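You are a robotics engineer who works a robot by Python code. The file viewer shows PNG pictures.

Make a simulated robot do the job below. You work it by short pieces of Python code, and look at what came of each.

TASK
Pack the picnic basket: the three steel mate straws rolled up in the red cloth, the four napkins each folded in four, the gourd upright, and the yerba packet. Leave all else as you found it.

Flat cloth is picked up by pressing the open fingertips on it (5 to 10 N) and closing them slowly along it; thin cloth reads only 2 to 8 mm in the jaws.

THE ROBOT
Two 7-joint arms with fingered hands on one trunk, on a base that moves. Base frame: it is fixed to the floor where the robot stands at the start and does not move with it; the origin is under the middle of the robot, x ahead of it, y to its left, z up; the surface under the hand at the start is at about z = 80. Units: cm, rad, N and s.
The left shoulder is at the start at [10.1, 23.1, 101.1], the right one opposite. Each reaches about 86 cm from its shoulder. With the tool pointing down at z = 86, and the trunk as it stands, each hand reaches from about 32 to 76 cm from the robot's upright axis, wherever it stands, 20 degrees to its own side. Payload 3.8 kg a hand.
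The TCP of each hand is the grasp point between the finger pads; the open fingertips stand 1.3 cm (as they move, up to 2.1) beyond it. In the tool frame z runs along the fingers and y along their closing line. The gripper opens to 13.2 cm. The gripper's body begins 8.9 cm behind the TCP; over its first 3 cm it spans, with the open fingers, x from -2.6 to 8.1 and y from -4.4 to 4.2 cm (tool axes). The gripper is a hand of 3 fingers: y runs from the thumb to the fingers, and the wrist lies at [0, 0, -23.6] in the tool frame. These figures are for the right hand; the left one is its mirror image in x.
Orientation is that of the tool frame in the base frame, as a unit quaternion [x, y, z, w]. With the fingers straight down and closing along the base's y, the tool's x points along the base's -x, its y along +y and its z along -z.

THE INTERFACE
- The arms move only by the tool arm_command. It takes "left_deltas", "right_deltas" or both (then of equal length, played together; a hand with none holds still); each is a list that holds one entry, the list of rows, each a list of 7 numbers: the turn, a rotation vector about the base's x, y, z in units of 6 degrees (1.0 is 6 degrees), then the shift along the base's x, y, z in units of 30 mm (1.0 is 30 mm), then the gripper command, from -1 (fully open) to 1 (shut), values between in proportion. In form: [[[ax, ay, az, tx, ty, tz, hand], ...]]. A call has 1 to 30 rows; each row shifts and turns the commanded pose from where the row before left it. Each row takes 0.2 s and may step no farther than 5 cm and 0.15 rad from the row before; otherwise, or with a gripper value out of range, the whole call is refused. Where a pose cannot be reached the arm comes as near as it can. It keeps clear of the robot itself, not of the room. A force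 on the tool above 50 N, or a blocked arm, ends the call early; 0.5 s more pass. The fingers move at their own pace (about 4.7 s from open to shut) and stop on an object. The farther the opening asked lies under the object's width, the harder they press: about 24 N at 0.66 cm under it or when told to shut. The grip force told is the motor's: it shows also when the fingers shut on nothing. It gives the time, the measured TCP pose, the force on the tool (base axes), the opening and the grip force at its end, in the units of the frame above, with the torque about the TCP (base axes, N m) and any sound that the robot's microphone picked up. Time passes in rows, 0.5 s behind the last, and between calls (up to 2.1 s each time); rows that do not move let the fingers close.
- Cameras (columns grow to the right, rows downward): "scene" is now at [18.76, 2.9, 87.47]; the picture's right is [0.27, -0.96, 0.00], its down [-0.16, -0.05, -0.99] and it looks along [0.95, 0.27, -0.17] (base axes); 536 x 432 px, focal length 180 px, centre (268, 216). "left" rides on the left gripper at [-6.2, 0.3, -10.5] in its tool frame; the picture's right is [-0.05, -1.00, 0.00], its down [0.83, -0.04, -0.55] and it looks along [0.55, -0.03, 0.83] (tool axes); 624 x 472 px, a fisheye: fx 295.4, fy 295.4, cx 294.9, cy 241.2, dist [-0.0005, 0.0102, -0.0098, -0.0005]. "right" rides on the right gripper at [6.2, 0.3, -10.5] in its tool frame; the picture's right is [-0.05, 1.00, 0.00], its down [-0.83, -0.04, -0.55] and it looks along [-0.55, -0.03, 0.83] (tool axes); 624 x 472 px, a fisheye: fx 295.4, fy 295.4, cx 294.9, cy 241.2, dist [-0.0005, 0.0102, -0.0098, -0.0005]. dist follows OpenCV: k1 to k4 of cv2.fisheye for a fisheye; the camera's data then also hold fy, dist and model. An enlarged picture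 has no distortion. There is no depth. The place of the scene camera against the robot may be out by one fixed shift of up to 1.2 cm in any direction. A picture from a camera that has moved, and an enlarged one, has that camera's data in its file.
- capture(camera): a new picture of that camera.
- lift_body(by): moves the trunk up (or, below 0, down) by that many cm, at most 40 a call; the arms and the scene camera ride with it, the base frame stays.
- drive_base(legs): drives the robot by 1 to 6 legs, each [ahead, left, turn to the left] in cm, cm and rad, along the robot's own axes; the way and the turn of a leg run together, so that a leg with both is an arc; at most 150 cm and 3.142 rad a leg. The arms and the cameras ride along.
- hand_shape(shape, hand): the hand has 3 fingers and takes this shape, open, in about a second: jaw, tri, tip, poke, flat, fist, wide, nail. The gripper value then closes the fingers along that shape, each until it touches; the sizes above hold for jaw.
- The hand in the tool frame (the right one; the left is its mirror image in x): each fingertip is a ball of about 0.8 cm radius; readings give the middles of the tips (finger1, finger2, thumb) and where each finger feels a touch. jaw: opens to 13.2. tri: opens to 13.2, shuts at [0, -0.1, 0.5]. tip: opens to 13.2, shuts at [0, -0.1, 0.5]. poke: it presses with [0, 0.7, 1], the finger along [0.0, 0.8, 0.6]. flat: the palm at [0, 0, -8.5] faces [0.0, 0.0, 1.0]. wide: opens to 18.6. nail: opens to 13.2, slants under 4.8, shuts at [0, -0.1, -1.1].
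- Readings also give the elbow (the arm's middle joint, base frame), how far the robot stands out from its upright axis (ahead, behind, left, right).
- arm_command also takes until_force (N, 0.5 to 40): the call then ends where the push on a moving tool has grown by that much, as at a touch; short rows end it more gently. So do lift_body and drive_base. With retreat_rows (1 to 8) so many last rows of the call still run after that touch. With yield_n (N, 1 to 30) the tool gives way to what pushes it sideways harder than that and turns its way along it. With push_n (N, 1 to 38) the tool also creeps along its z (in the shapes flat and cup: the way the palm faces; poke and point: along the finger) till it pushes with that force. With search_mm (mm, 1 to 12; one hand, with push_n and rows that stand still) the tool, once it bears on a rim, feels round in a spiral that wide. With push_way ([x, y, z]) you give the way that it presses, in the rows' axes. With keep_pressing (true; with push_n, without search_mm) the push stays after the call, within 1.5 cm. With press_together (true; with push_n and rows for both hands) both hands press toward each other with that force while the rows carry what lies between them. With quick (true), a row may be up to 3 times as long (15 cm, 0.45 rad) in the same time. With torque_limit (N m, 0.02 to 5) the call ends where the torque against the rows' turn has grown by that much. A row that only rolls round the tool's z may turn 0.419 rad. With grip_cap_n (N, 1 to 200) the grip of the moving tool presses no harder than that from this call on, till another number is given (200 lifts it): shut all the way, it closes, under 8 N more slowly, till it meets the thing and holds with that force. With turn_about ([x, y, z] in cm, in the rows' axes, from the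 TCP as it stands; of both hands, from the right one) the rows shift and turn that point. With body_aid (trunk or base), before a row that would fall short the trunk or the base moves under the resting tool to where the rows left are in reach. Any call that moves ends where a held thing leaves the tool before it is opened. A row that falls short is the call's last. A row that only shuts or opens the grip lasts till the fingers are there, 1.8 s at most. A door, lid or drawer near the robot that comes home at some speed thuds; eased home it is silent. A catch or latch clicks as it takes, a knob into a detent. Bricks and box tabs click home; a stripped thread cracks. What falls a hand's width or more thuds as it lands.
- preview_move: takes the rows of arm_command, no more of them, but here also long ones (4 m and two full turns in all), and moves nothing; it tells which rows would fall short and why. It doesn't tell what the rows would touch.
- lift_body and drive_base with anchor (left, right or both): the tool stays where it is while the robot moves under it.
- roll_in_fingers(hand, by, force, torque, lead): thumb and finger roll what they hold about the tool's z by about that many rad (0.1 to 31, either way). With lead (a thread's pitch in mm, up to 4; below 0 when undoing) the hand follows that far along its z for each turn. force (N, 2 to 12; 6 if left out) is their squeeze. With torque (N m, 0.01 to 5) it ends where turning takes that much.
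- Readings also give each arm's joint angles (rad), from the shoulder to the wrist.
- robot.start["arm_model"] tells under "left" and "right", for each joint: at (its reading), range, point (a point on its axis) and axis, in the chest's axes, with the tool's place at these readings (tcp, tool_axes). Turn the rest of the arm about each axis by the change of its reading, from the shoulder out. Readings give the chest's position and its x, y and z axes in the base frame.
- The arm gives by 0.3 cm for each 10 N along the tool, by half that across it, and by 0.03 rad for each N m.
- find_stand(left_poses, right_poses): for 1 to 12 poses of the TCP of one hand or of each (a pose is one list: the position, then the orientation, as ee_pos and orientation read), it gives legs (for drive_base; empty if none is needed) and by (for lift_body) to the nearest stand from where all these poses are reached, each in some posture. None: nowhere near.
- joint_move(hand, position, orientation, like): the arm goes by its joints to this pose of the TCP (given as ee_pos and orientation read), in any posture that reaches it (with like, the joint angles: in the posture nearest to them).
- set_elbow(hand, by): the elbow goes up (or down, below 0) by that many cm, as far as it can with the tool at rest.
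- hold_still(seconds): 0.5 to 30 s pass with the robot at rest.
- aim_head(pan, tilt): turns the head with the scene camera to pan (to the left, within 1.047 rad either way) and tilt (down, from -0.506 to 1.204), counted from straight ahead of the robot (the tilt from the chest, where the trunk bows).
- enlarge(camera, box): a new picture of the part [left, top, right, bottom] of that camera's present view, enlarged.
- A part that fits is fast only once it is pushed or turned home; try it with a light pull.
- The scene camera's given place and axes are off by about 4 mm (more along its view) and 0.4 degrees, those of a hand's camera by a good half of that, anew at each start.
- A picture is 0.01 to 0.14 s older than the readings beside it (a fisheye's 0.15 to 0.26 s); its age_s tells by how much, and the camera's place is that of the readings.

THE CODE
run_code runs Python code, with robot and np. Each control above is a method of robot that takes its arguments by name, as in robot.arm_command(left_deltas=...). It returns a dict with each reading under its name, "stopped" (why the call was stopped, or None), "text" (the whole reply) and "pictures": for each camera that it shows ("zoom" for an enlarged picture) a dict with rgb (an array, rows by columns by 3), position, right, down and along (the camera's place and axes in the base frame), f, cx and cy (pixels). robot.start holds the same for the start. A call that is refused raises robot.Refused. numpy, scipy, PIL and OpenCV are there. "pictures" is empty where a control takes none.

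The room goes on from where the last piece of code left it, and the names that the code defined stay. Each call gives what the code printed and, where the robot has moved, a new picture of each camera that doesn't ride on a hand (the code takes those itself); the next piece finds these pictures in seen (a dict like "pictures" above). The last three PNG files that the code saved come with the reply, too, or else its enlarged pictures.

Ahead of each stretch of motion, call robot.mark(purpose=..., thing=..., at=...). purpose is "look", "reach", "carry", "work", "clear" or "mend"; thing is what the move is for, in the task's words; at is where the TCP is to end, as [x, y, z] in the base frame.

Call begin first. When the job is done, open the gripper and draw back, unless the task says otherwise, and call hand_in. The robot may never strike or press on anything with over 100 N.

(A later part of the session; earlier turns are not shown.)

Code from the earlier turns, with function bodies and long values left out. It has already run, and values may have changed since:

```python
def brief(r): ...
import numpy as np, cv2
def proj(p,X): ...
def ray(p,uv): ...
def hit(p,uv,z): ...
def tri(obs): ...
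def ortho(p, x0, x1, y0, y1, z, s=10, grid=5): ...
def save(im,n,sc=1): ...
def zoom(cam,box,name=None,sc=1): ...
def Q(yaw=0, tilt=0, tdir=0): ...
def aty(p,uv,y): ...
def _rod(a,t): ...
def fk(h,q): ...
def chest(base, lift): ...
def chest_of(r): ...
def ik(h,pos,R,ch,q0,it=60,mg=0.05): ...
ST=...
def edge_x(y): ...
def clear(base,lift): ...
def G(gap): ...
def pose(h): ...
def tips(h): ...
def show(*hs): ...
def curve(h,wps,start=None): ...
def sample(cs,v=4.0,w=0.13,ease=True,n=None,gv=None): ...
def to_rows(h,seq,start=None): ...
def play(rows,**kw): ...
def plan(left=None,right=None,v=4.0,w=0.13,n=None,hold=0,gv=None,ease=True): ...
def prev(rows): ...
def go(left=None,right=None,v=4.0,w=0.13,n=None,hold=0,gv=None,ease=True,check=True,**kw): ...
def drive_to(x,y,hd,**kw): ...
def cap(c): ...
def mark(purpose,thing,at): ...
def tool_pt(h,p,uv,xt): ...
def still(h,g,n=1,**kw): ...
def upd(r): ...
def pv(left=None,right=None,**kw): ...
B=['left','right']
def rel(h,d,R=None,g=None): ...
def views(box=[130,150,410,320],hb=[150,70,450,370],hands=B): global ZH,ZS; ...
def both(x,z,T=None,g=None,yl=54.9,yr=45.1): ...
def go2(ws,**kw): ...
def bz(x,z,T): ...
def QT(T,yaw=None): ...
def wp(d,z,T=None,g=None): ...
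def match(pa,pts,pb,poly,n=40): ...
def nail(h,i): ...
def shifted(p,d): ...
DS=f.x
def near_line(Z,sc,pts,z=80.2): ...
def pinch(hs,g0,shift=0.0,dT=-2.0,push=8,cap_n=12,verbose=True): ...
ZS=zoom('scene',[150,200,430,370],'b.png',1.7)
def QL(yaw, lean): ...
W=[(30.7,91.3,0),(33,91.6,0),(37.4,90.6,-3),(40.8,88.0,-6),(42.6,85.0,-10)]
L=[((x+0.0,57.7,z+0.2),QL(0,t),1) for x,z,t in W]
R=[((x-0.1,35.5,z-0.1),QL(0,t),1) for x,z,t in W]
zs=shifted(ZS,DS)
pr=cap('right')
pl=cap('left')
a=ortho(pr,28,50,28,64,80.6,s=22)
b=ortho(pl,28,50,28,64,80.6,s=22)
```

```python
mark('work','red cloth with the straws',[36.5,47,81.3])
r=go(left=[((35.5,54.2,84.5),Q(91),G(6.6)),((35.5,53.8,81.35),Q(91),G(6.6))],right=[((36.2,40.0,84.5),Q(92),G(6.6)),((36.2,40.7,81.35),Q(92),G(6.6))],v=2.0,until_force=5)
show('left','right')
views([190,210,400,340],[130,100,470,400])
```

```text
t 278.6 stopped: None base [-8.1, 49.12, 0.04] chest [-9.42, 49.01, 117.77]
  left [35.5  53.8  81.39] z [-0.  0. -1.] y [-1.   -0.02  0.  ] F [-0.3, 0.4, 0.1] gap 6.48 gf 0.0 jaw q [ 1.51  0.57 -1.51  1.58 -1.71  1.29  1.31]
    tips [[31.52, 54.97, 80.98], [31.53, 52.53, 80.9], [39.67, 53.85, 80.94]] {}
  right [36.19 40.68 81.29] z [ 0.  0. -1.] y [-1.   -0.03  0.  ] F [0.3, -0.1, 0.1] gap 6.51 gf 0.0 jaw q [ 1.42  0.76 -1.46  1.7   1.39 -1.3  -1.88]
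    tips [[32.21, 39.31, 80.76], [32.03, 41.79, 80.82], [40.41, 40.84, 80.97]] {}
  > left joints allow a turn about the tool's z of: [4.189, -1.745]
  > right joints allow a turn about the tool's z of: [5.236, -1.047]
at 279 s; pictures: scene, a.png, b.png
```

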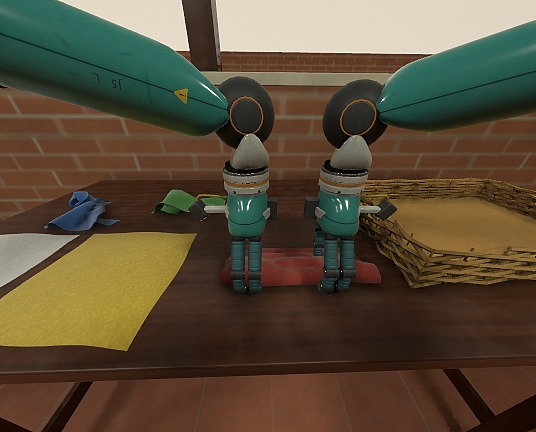

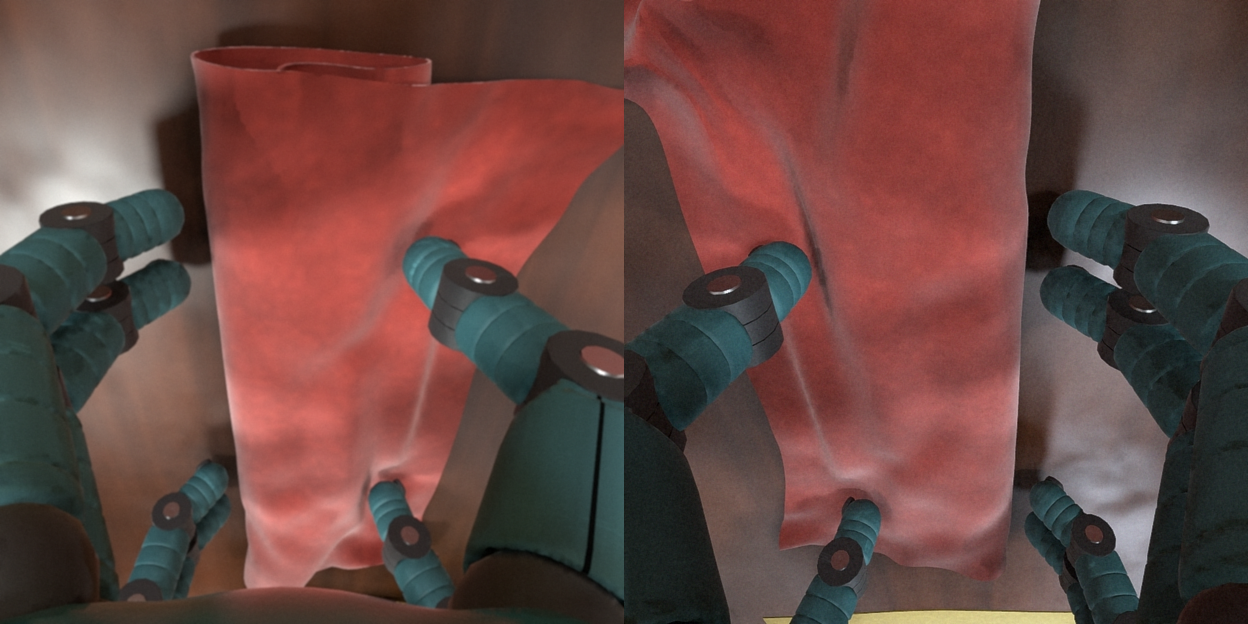

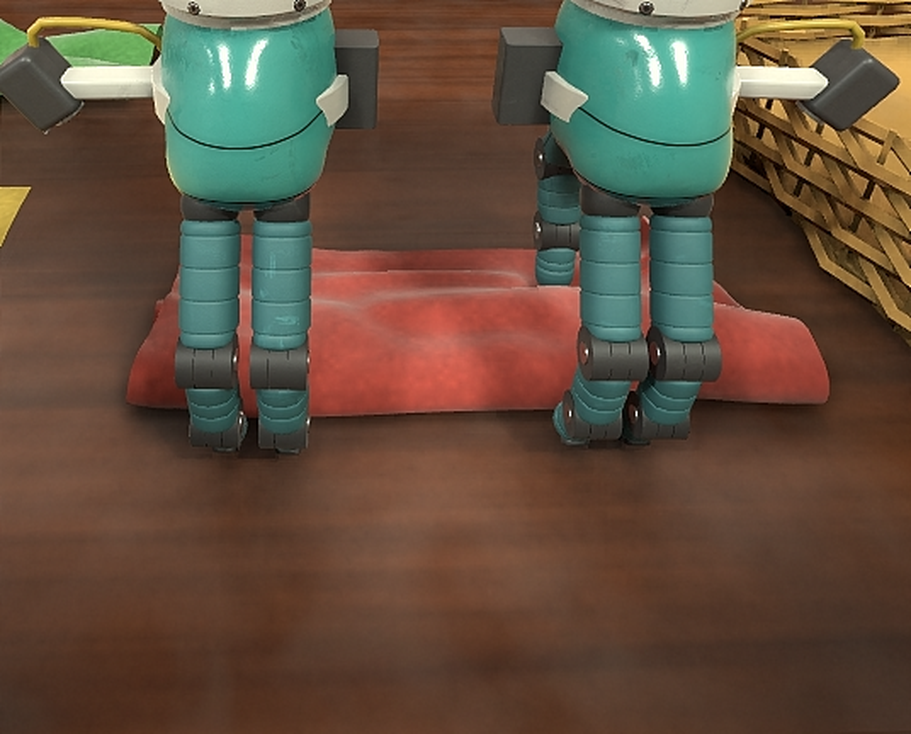

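```python
def sq(gl,gr,n,**kw):
    return go(left=[((35.5+(6.5-gl)/2,53.8,81.17),Q(91),G(gl))],right=[((36.2+(6.5-gr)/2,40.7,81.17),Q(92),G(gr))],n=n,ease=False,**kw)
r=sq(4.2,4.2,5,grip_cap_n=8)
show('left','right')
views([190,210,400,340],[130,100,470,400])
```

```text
t 280.1 stopped: None base [-8.1, 49.13, 0.04] chest [-9.5, 49.01, 117.78]
  left [36.58 53.71 81.34] z [ 0.01  0.   -1.  ] y [-1.   -0.02 -0.01] F [-2.2, -0.1, 5.6] gap 5.05 gf 7.7 jaw q [ 1.51  0.56 -1.51  1.54 -1.71  1.28  1.28]
    tips [[33.12, 54.9, 80.84], [33.15, 52.51, 80.78], [39.77, 53.75, 81.06]] {}
  right [37.34 40.72 81.28] z [-0. -0. -1.] y [-1.   -0.04  0.  ] F [0.2, 0.1, 2.7] gap 4.0 gf 6.0 jaw q [ 1.42  0.75 -1.45  1.64  1.41 -1.3  -1.93]
    tips [[34.67, 39.36, 80.76], [34.44, 41.88, 80.73], [39.92, 40.79, 81.03]] {}
  > left joints allow a turn about the tool's z of: [4.189, -1.745]
  > right joints allow a turn about the tool's z of: [5.236, -1.047]
at 281 s; pictures: scene, a.png, b.png
```

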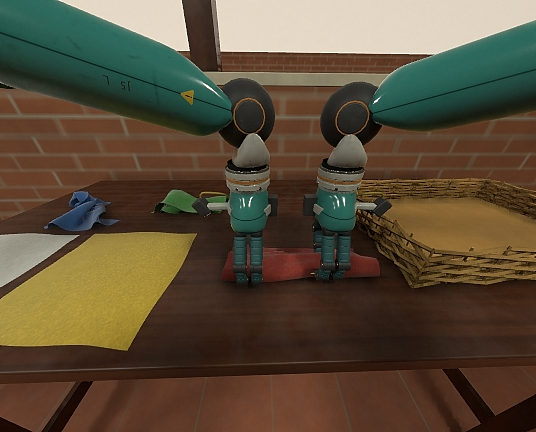

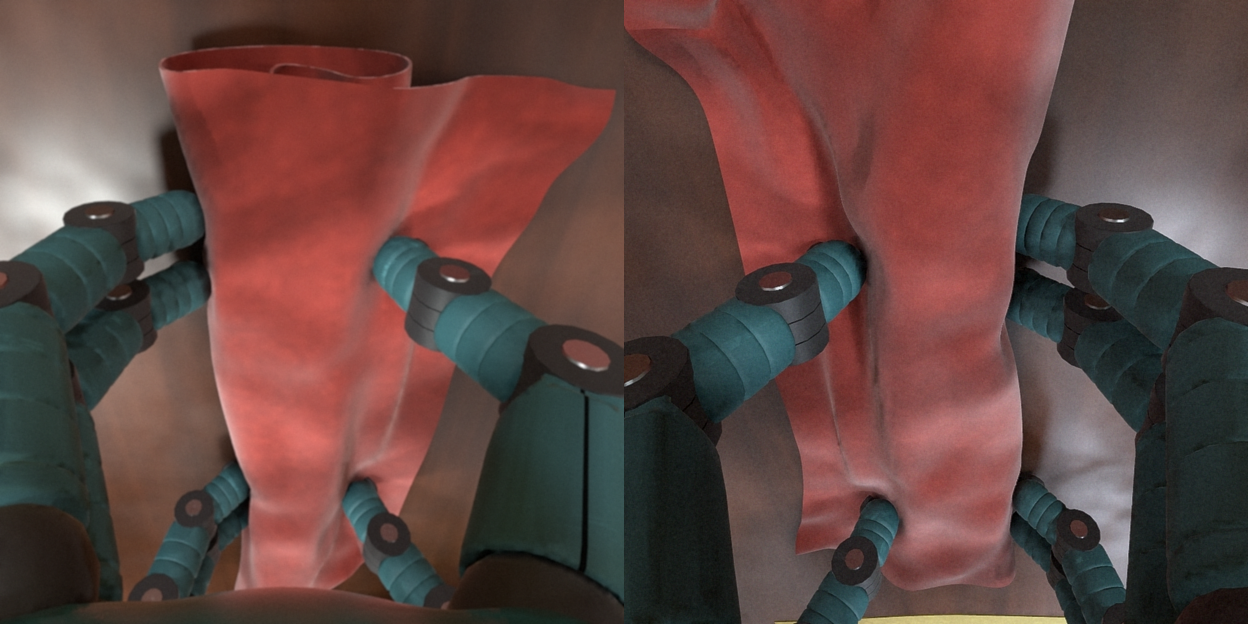

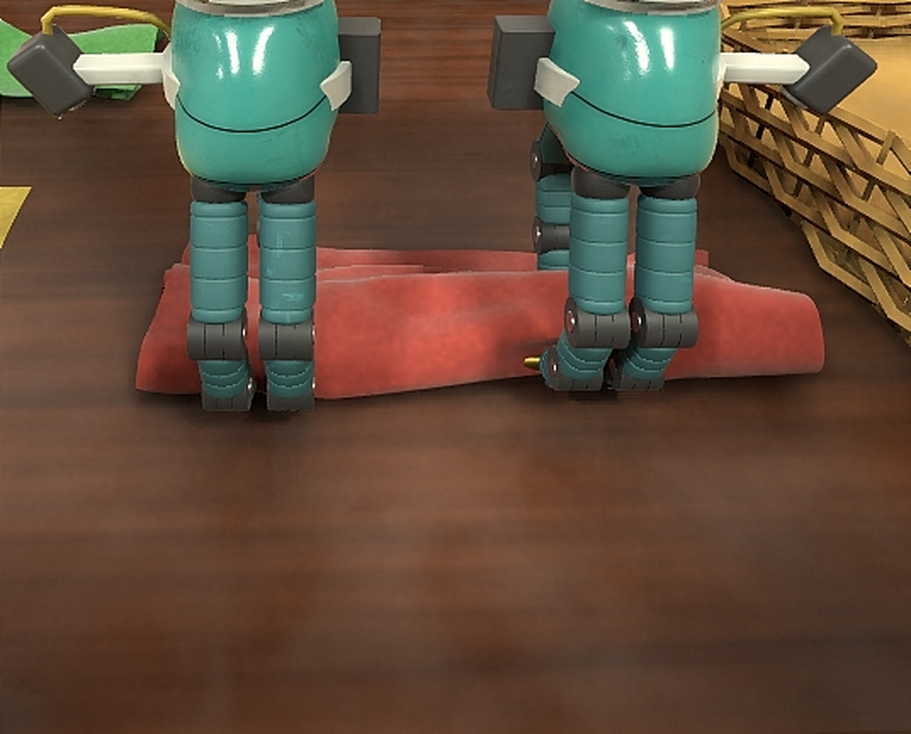

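```python
THL=np.array([39.7,53.8,80.95])
def lpose(T,gap,th=THL,yaw=91):
    R=QT(T,yaw); return (th-R.apply([0,-(gap/2+0.85),0.4]),R,G(gap))
a=lpose(-9,4.8); print(a[0])
r=go(left=[a],right=[((37.3,40.7,81.35),Q(92),G(4.6))],n=5,ease=False,grip_cap_n=6)
show('left','right')
views([190,210,400,340],[130,100,470,400])
```

```text
[36.55 53.75 81.85]
t 282.2 stopped: None base [-8.1, 49.12, 0.04] chest [-9.41, 49.01, 117.76]
  left [36.56 53.8  81.68] z [-0.16 -0.01 -0.99] y [-0.99 -0.02  0.16] F [0.4, 0.6, 0.4] gap 4.8 gf 0.1 jaw q [ 1.5   0.51 -1.46  1.35 -1.52  1.37  1.1 ]
    tips [[33.37, 54.95, 81.63], [33.45, 52.51, 81.68], [39.79, 53.86, 80.77]] {}
  right [37.31 40.67 81.27] z [ 0.01  0.   -1.  ] y [-1.   -0.03 -0.01] F [0.3, -0.1, 0.4] gap 4.62 gf 0.1 jaw q [ 1.42  0.75 -1.45  1.66  1.4  -1.3  -1.91]
    tips [[34.23, 39.29, 80.62], [34.18, 41.84, 80.82], [40.53, 40.7, 80.91]] {}
  > left joints allow a turn about the tool's z of: [4.014, -1.92]
  > right joints allow a turn about the tool's z of: [5.236, -1.047]
at 282 s; pictures: scene, a.png, b.png
```

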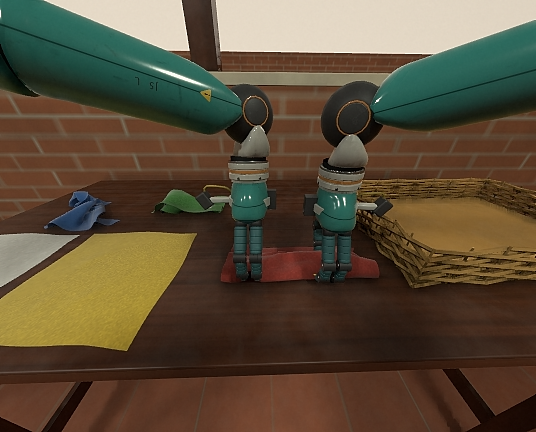

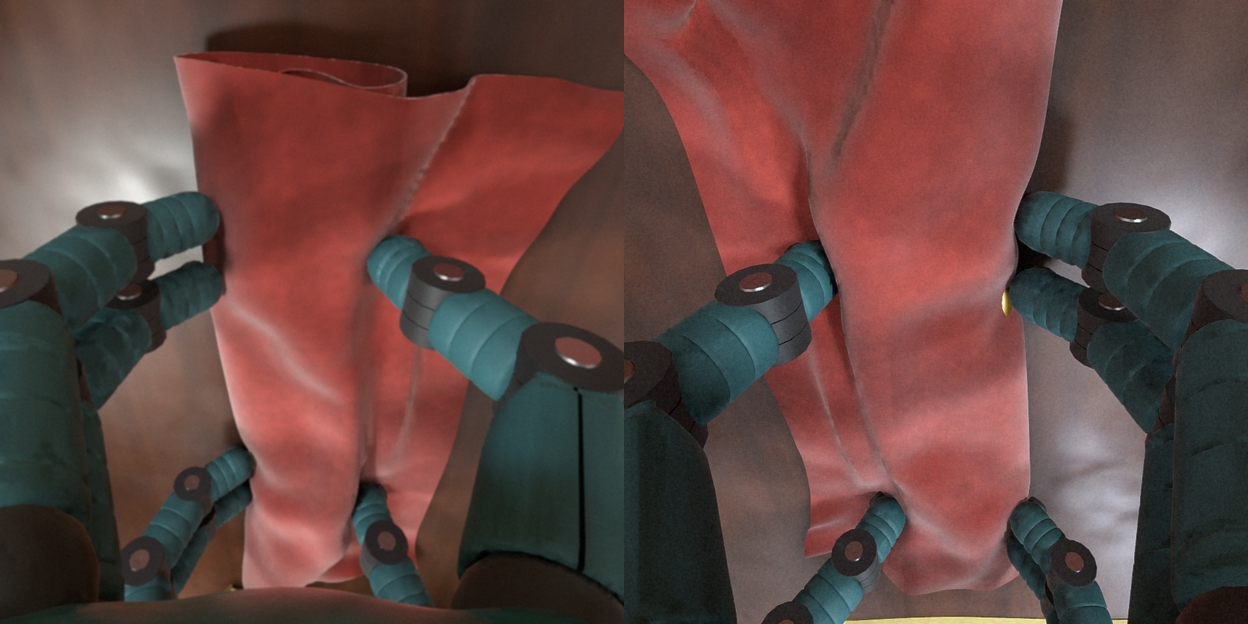

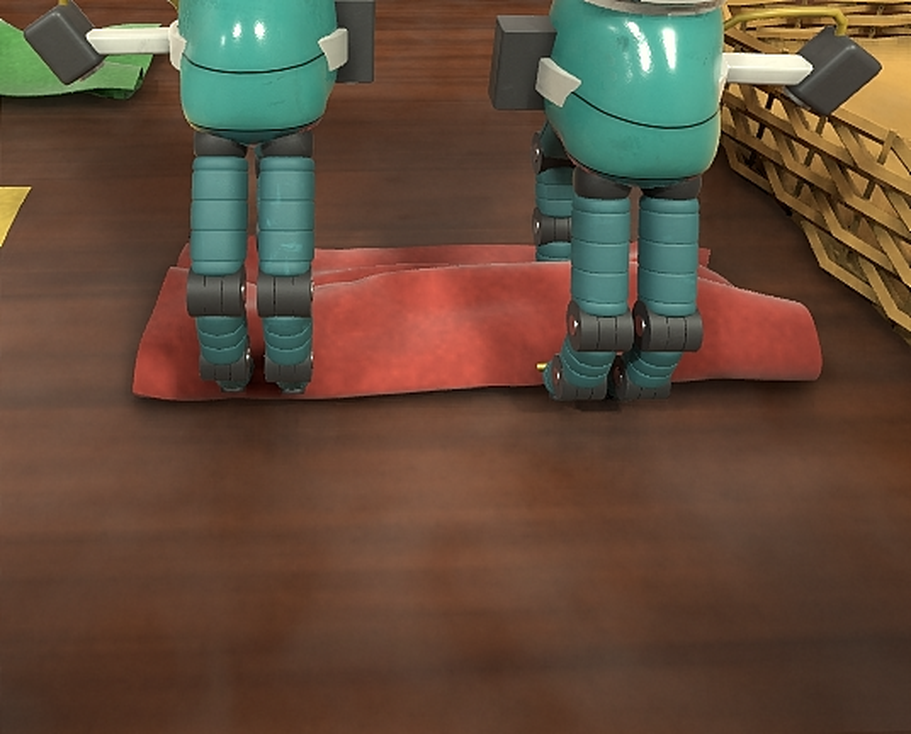

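```python
a=lpose(-11,3.6,th=THL+[0,0,0.05])
r=go(left=[a],n=4,ease=False,hold=1)
show('left')
views([190,210,400,340],[130,100,470,400])
```

```text
t 283.7 stopped: None base [-8.1, 49.13, 0.04] chest [-9.43, 49.01, 117.77]
  left [37.21 53.83 81.92] z [-0.19 -0.   -0.98] y [-0.98 -0.02  0.19] F [0.0, 0.8, 0.5] gap 3.07 gf 1.7 jaw q [ 1.5   0.49 -1.46  1.29 -1.5   1.4   1.06]
    tips [[34.93, 54.93, 82.02], [34.98, 52.56, 81.93], [39.22, 53.84, 81.18]] {}
  > left joints allow a turn about the tool's z of: [4.014, -1.92]
at 284 s; pictures: scene, a.png, b.png
```

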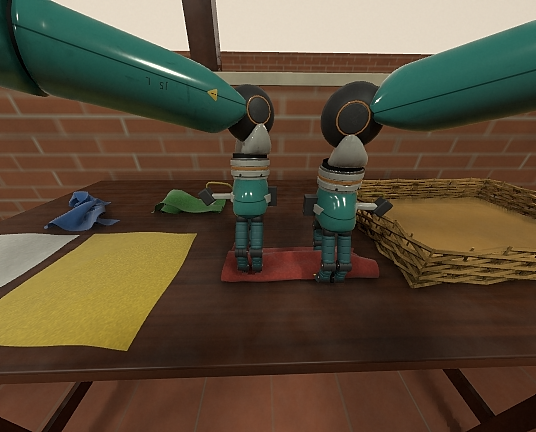

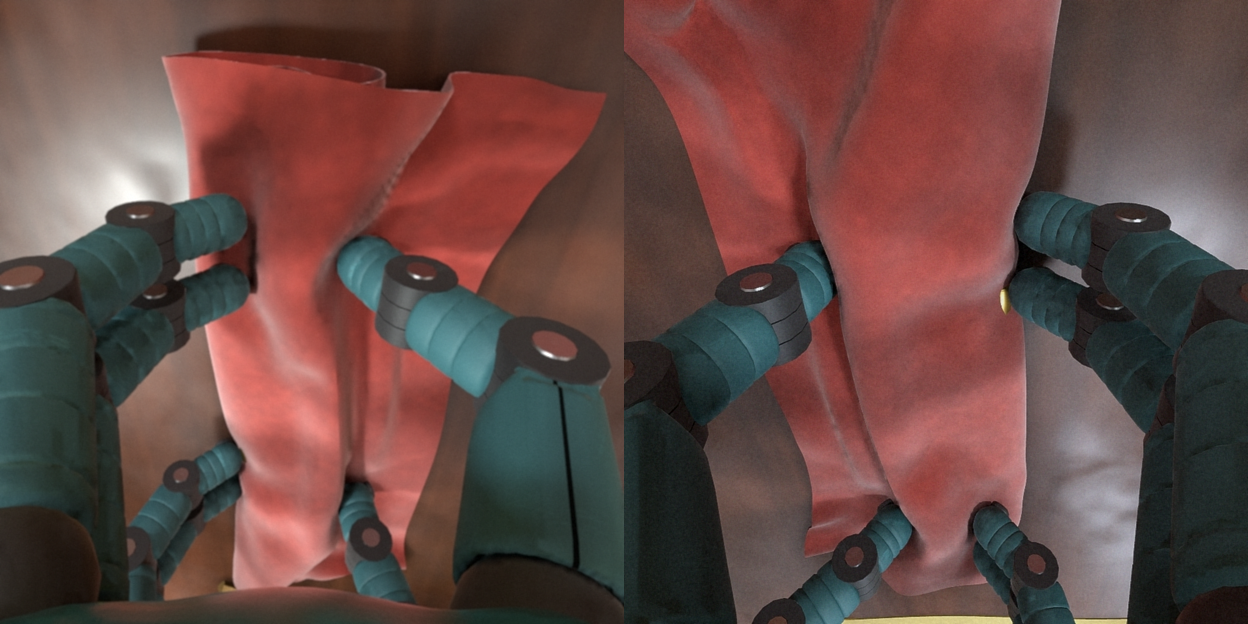

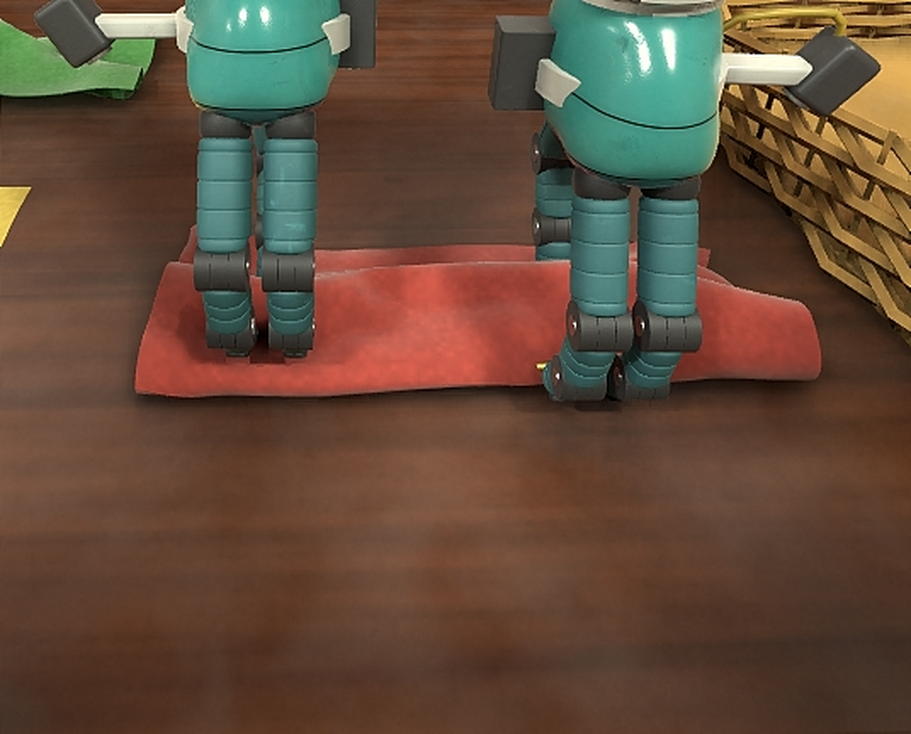

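```python
a=lpose(-17,3.1,th=np.array([39.5,53.8,80.85]))
b=lpose(-3,4.4,th=np.array([40.5,40.7,80.85]),yaw=92)
r=go(left=[a],right=[b],n=2,ease=False)
r=play({'left':[[0,0,0,0,0,0,G(3.1)]]*2,'right':[[0,0,0,0,0,0,G(4.4)]]*2},push_n=2.5)
show('left','right')
n=6
rows={'left':[[0,0,0,2.0/n/3,0,0,G(3.1)] for i in range(n)],
      'right':[[0,0,0,1.4/n/3,0,0,G(4.4+2.8*(i+1)/n)] for i in range(n)]}
r=play(rows,push_n=2.5)
show('left','right')
views([190,210,400,340],[130,100,470,400])
```

```text
t 285.4 stopped: None base [-8.1, 49.13, 0.04] chest [-9.45, 49.01, 117.78]
  left [37.39 53.74 81.88] z [-0.29 -0.01 -0.96] y [-0.96 -0.02  0.29] F [0.9, 1.0, 2.4] gap 3.04 gf 0.2 jaw q [ 1.5   0.43 -1.44  1.12 -1.41  1.48  0.94]
    tips [[35.07, 54.89, 82.02], [35.1, 52.55, 82.11], [39.69, 53.69, 80.79]] {}
  right [37.46 40.61 81.36] z [-0.05 -0.   -1.  ] y [-1.   -0.03  0.05] F [0.5, -0.2, 2.4] gap 3.56 gf 0.5 jaw q [ 1.42  0.73 -1.44  1.59  1.47 -1.32 -1.98]
    tips [[34.94, 39.35, 81.02], [34.68, 41.72, 80.96], [40.15, 40.7, 80.81]] {}
  > left joints allow a turn about the tool's z of: [3.84, -2.094]
  > right joints allow a turn about the tool's z of: [5.061, -0.873]
t 287.1 stopped: None base [-8.1, 49.13, 0.04] chest [-9.48, 49.02, 117.77]
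  left [39.15 53.71 81.77] z [-0.29 -0.01 -0.96] y [-0.96 -0.02  0.29] F [-0.7, 1.0, 4.3] gap 3.04 gf 0.1 jaw q [ 1.51  0.38 -1.43  0.99 -1.41  1.5   0.86]
    tips [[36.83, 54.86, 81.91], [36.86, 52.52, 82.0], [41.24, 53.73, 80.67]] {'left_touch': [None, None, [-0.25, -2.63, 1.44]]}
  right [38.78 40.62 81.29] z [-0.05 -0.   -1.  ] y [-1.   -0.03  0.05] F [-0.2, 0.4, 1.4] gap 7.44 gf 0.1 jaw q [ 1.43  0.71 -1.44  1.53  1.47 -1.33 -2.02]
    tips [[34.5, 39.21, 81.0], [34.3, 41.68, 81.0], [43.76, 40.81, 80.64]] {}
  > left joints allow a turn about the tool's z of: [3.84, -2.094]
  > right joints allow a turn about the tool's z of: [5.061, -0.873]
at 287 s; pictures: scene, a.png, b.png
```

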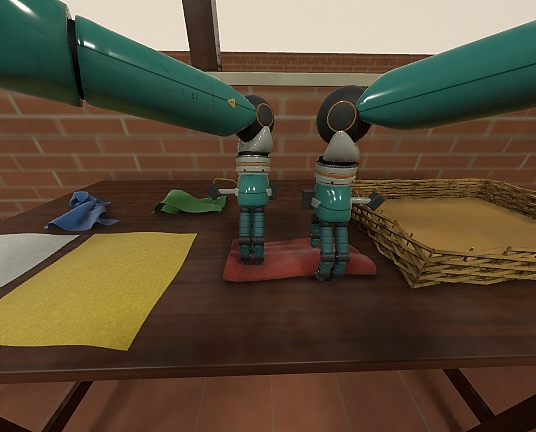

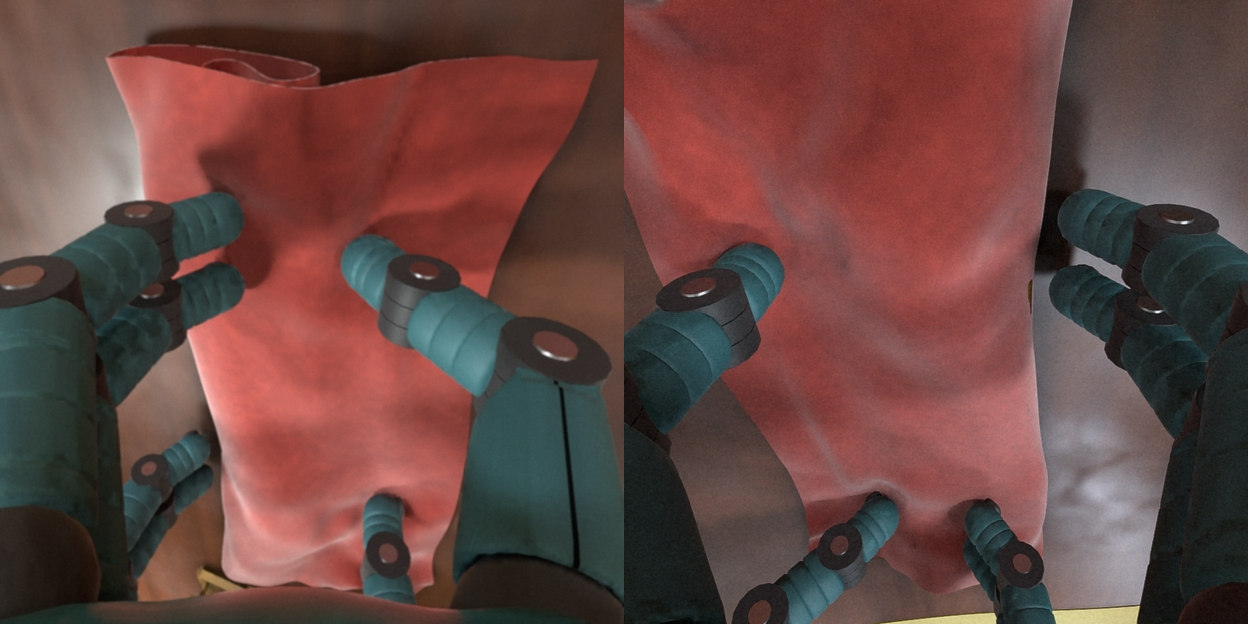

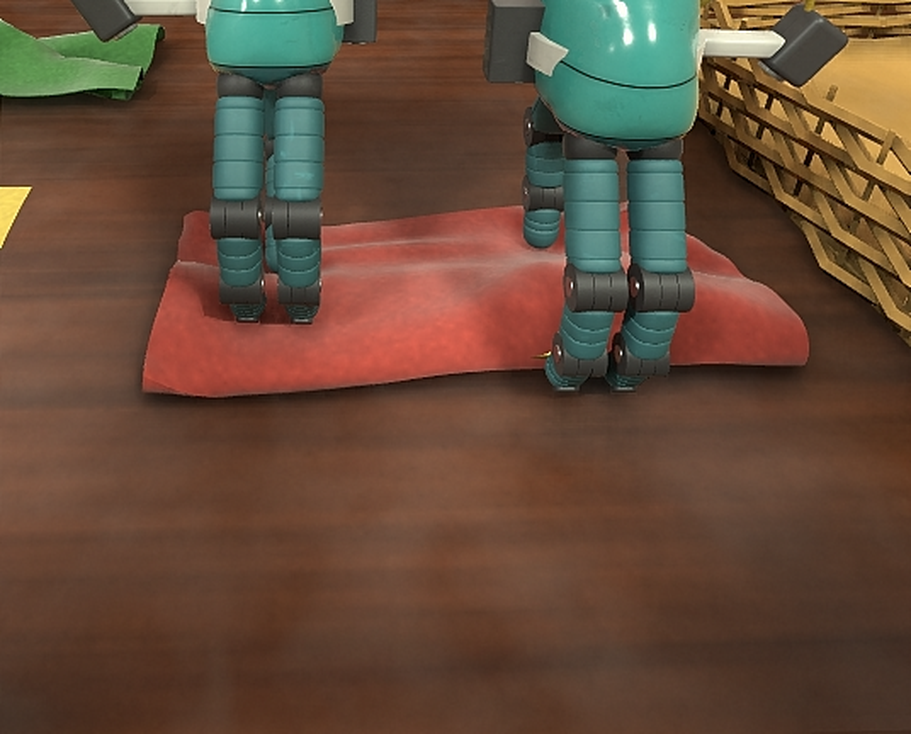

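```python
mark('reach','red cloth with the straws',[37,46,85.5])
r=go(left=[((39.1,53.8,84.5),QT(-10,91),G(4)),((36.3,58.2,85.5),Q(91),G(6.3))],right=[((38.7,40.5,84.5),Q(92),G(7)),((37.5,34.3,85.5),Q(92),G(6.0))],v=2.5)
show('left','right')
pr=cap('right'); pl=cap('left')
a=ortho(pr,28,50,28,64,80.6,s=22); b=ortho(pl,28,50,28,64,80.6,s=22)
save(np.vstack([np.array(a),np.array(b)]),'c.png')
views([190,210,400,340],[130,60,470,380])
```

```text
t 288.8 stopped: None base [-8.1, 49.13, 0.04] chest [-9.41, 49.02, 117.77]
  left [36.38 58.2  85.33] z [-0.    0.01 -1.  ] y [-1.   -0.02  0.  ] F [-0.1, 0.1, 0.4] gap 6.26 gf 0.0 jaw q [ 1.54  0.72 -1.48  1.67 -1.65  1.33  1.25]
    tips [[32.47, 59.35, 84.84], [32.57, 56.98, 84.83], [40.46, 58.27, 84.93]] {}
  right [37.5  34.35 85.5 ] z [-0. -0. -1.] y [-1.   -0.03  0.  ] F [0.5, 0.0, 0.1] gap 5.95 gf 0.0 jaw q [ 1.42  0.95 -1.39  1.77  1.47 -1.34 -2.01]
    tips [[33.89, 33.05, 84.93], [33.72, 35.29, 85.05], [41.33, 34.5, 85.09]] {}
  > left joints allow a turn about the tool's z of: [4.189, -1.745]
  > right joints allow a turn about the tool's z of: [5.061, -0.873]
at 289 s; pictures: scene, c.png, a.png, b.png
```

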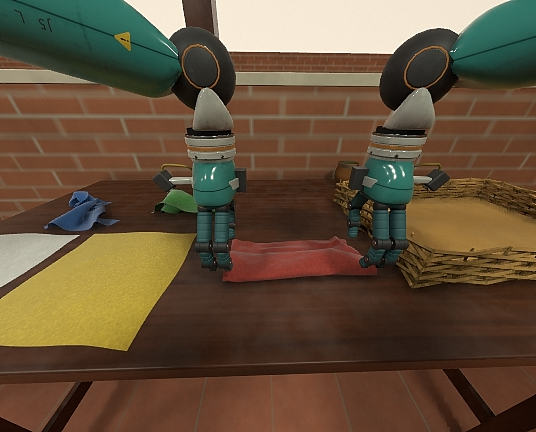

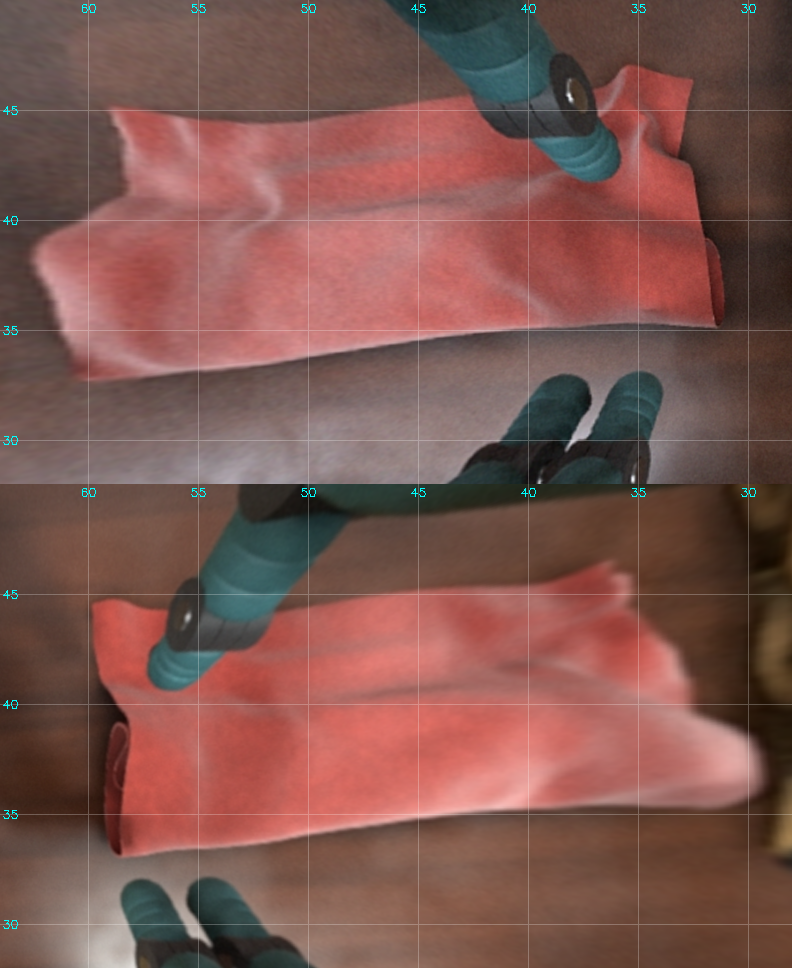

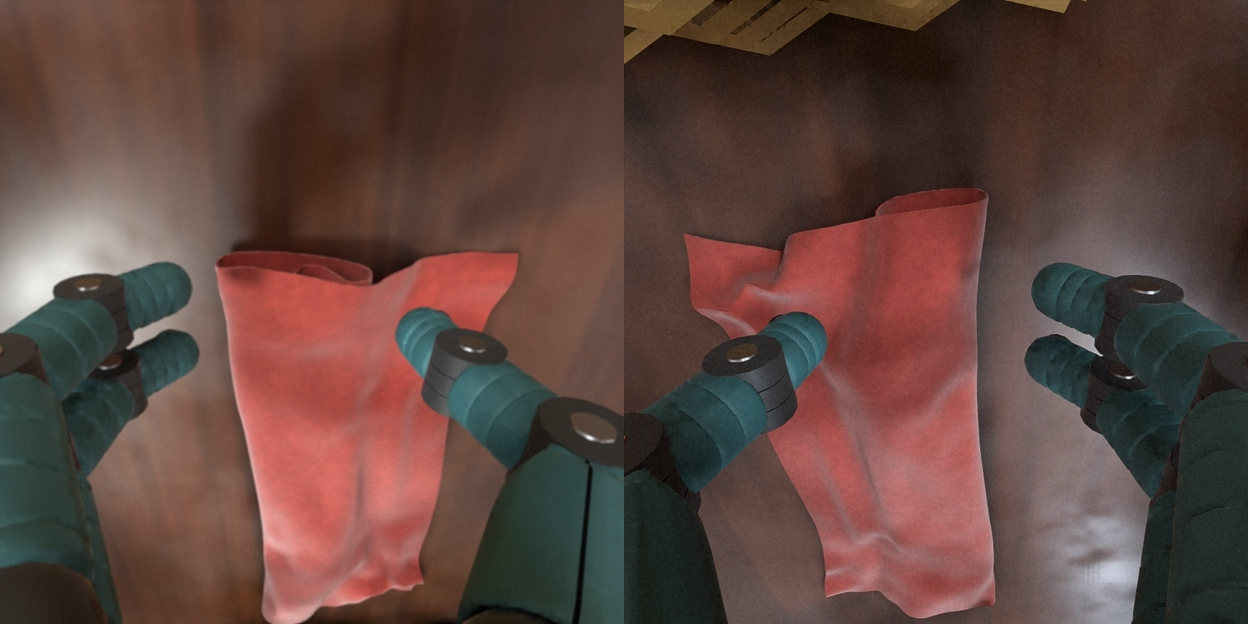

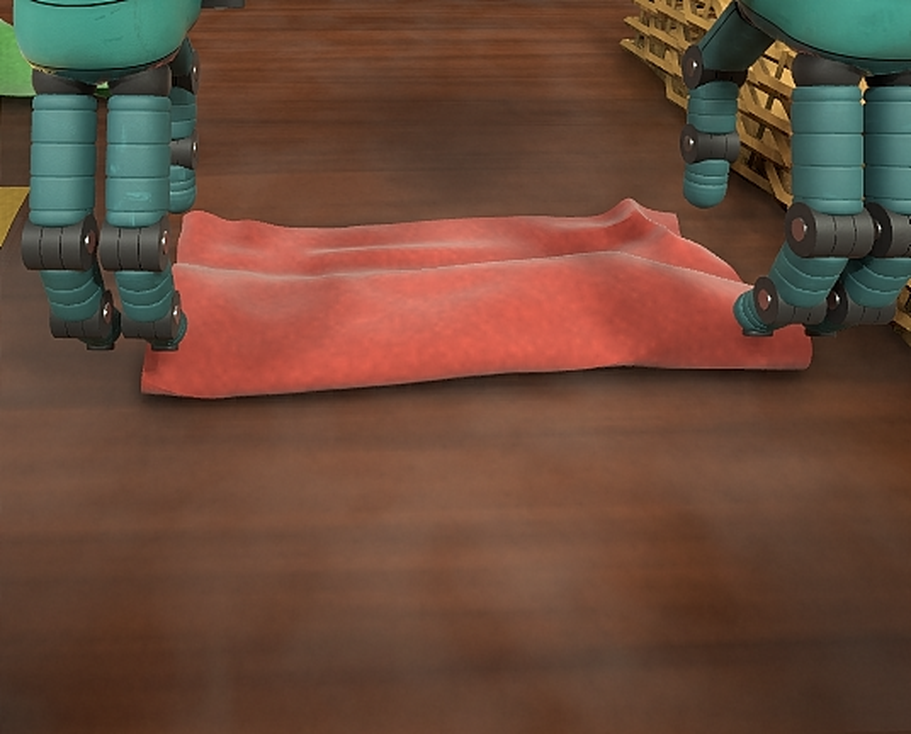

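```python
r=go(left=[((36.2,58.0,81.6),QT(-0.5,93),G(6.2))],right=[((36.5,33.1,81.6),QT(-1.2,93),G(6.2))],v=1.8)
mark('work','red cloth with the straws',[37.5,45.5,81])
r=pinch(B,6.2,shift={'left':0.35,'right':0.45},dT=-2.0,push=6)
show('left','right')
views([190,210,400,340],[150,120,450,400])
```

```text
press {'left': (8.1, -0.41, 6.26), 'right': (7.3, 0.49, 6.04)}
press {'left': (6.3, 0.53, 6.23), 'right': (5.7, 0.91, 6.14)}
press {'left': (5.4, 0.0, 6.2), 'right': (3.7, -0.7, 6.17)}
t 296.0 stopped: None base [-8.1, 49.13, 0.04] chest [-9.52, 49.01, 117.76]
  left [37.07 58.   80.92] z [-0.04 -0.01 -1.  ] y [-1.   -0.05  0.04] F [-2.6, 0.9, 7.2] gap 0.65 gf 11.5 jaw q [ 1.47  0.65 -1.49  1.53 -1.66  1.28  1.2 ]
    tips [[36.47, 59.21, 80.67], [36.11, 56.76, 80.5], [37.5, 57.99, 80.8]] {'left_touch': [None, [0.89, 0.82, 1.27], None]}
  right [37.83 33.23 80.94] z [-0.03  0.   -1.  ] y [-1.   -0.05  0.03] F [-1.6, -0.6, 6.2] gap 0.84 gf 12.3 jaw q [ 1.36  0.92 -1.44  1.68  1.44 -1.27 -2.09]
    tips [[37.11, 31.95, 80.71], [36.82, 34.38, 80.68], [38.4, 33.31, 80.93]] {'right_touch': [[1.29, 0.57, 1.23], [-1.13, 0.67, 1.13], None]}
  > left joints allow a turn about the tool's z of: [4.189, -1.745]
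  > right joints allow a turn about the tool's z of: [5.411, -0.873]
at 296 s; pictures: scene, a.png, b.png
```

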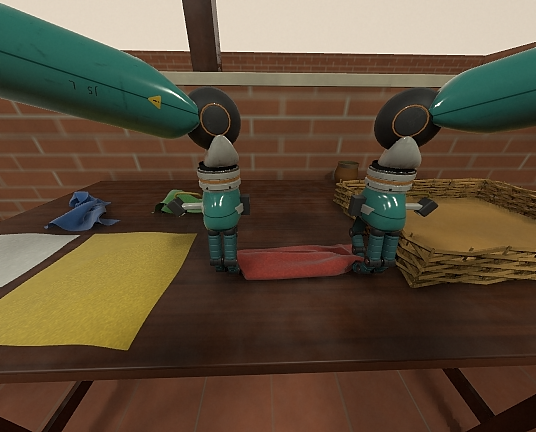

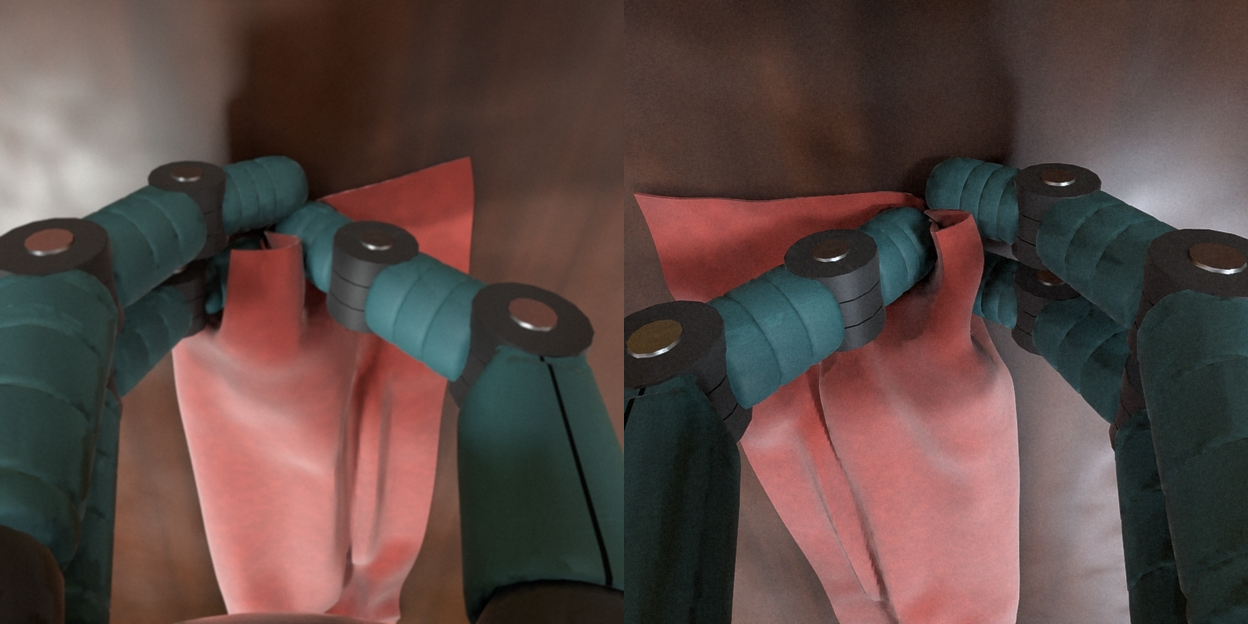

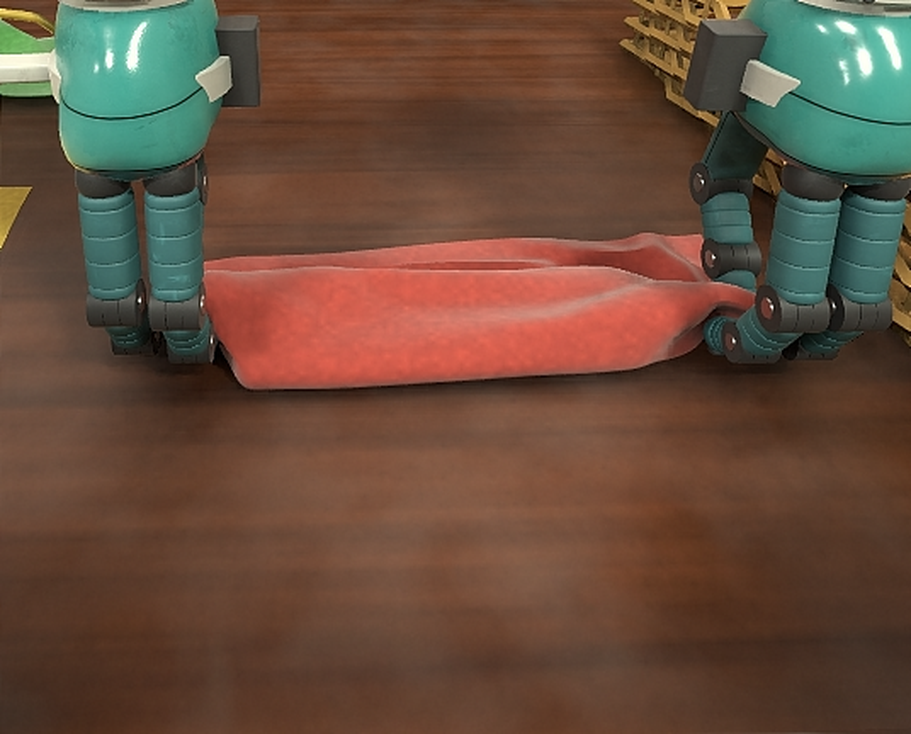

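```python
mark('carry','red cloth with the straws',[37.5,45.5,84])
pL,pR=pose('left')[0],pose('right')[0]
r=go(left=[(pL+[0,-0.3,3.4],None,1)],right=[(pR+[0,0.3,3.4],None,1)],v=0.6)
show('left','right')
views([190,210,400,340],[150,120,450,400])
```

```text
t 297.7 stopped: None base [-8.1, 49.13, 0.04] chest [-9.42, 49.03, 117.75]
  left [37.26 57.72 84.05] z [-0.04 -0.   -1.  ] y [-1.   -0.05  0.04] F [-0.3, 0.3, -0.6] gap 0.19 gf 12.0 jaw q [ 1.52  0.68 -1.47  1.57 -1.62  1.33  1.22]
    tips [[36.74, 58.98, 83.74], [36.45, 56.53, 83.64], [37.63, 57.83, 83.89]] {}
  right [37.96 33.43 84.17] z [-0.03  0.   -1.  ] y [-1.   -0.05  0.03] F [0.3, 0.0, -0.3] gap 0.4 gf 11.7 jaw q [ 1.41  0.95 -1.41  1.72  1.48 -1.33 -2.08]
    tips [[37.23, 32.15, 83.77], [37.21, 34.54, 83.73], [38.53, 33.52, 83.98]] {}
  > left joints allow a turn about the tool's z of: [4.189, -1.745]
  > right joints allow a turn about the tool's z of: [5.061, -0.873]
at 298 s; pictures: scene, a.png, b.png
```

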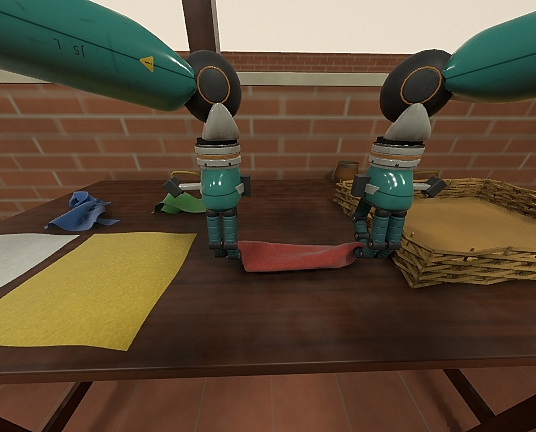

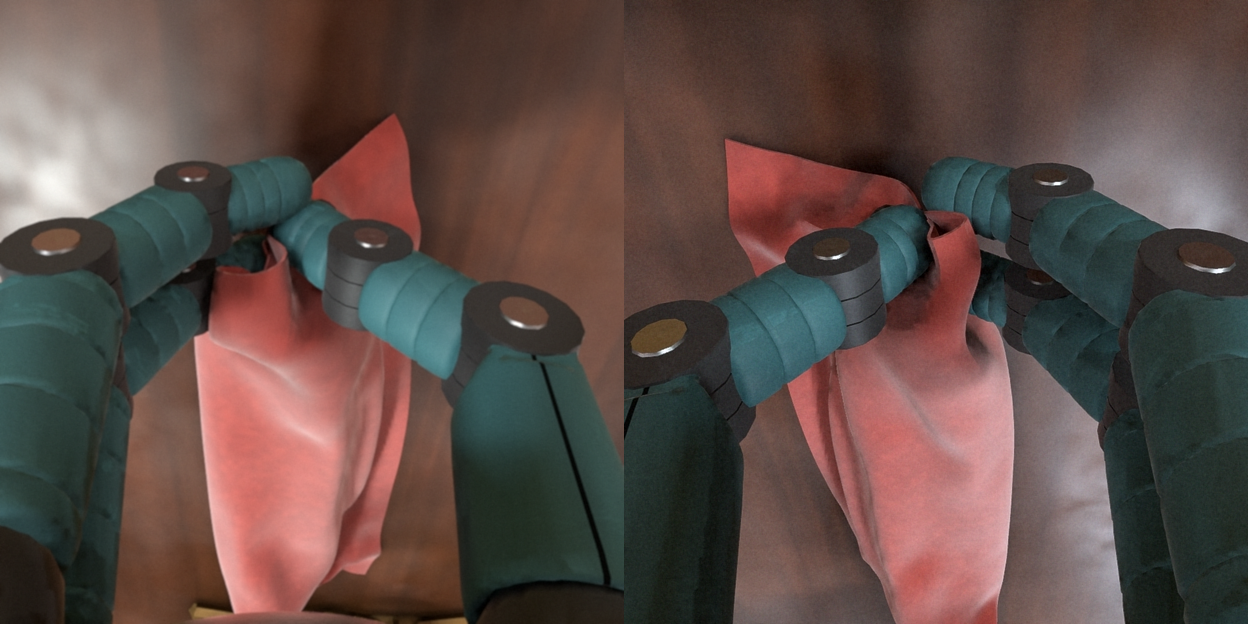

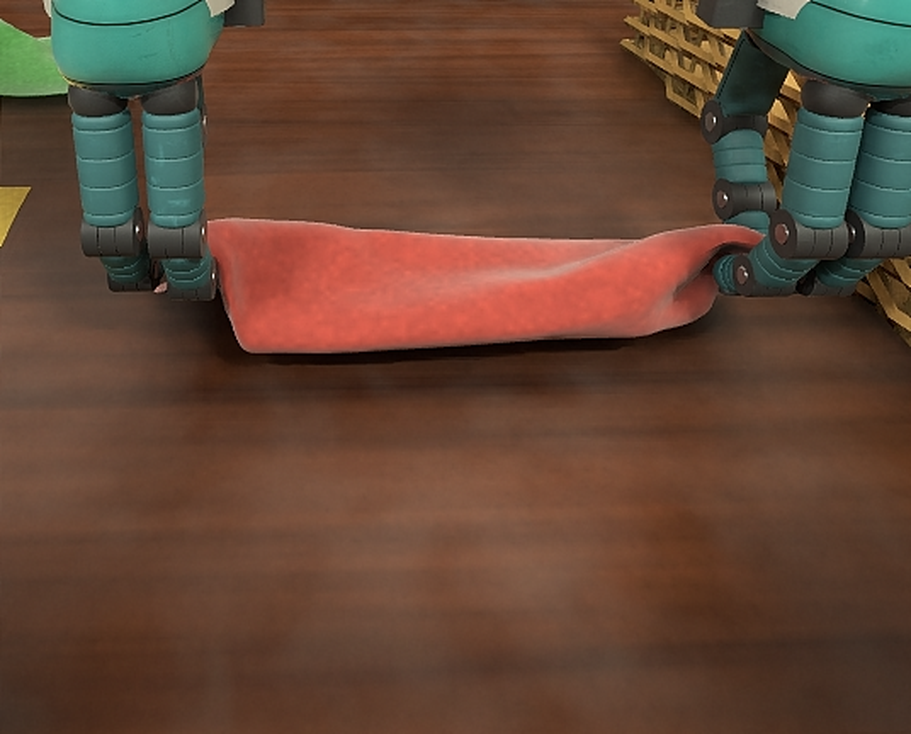

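```python
pL,pR=pose('left')[0],pose('right')[0]
r=go(left=[(pL+[0,0,3.2],None,1)],right=[(pR+[0,0,3.2],None,1)],v=0.8,grip_cap_n=18,hold=2)
show('left','right'); print({k:v for k,v in ST.items() if 'mean' in k})
views([170,190,420,340],[150,120,450,420])
```

```text
t 299.4 stopped: None base [-8.1, 49.13, 0.04] chest [-9.41, 49.02, 117.75]
  left [37.2  57.71 87.23] z [-0.04 -0.01 -1.  ] y [-1.   -0.05  0.04] F [0.2, 0.1, -0.5] gap 0.09 gf 17.5 jaw q [ 1.56  0.71 -1.44  1.61 -1.58  1.38  1.23]
    tips [[36.92, 58.92, 86.92], [36.39, 56.52, 86.83], [37.5, 57.75, 87.07]] {}
  right [37.96 33.43 87.35] z [-0.03  0.   -1.  ] y [-1.   -0.05  0.03] F [0.3, 0.0, -0.3] gap 0.28 gf 18.3 jaw q [ 1.45  0.98 -1.37  1.75  1.52 -1.38 -2.08]
    tips [[37.23, 32.15, 86.95], [37.21, 34.54, 86.91], [38.53, 33.52, 87.16]] {}
  > left joints allow a turn about the tool's z of: [4.189, -1.745]
  > right joints allow a turn about the tool's z of: [5.061, -0.873]
{'left_mean force': [0.2, 0.16, -0.6], 'right_mean force': [0.26, 0.03, -0.35]}
at 300 s; pictures: scene, a.png, b.png
```

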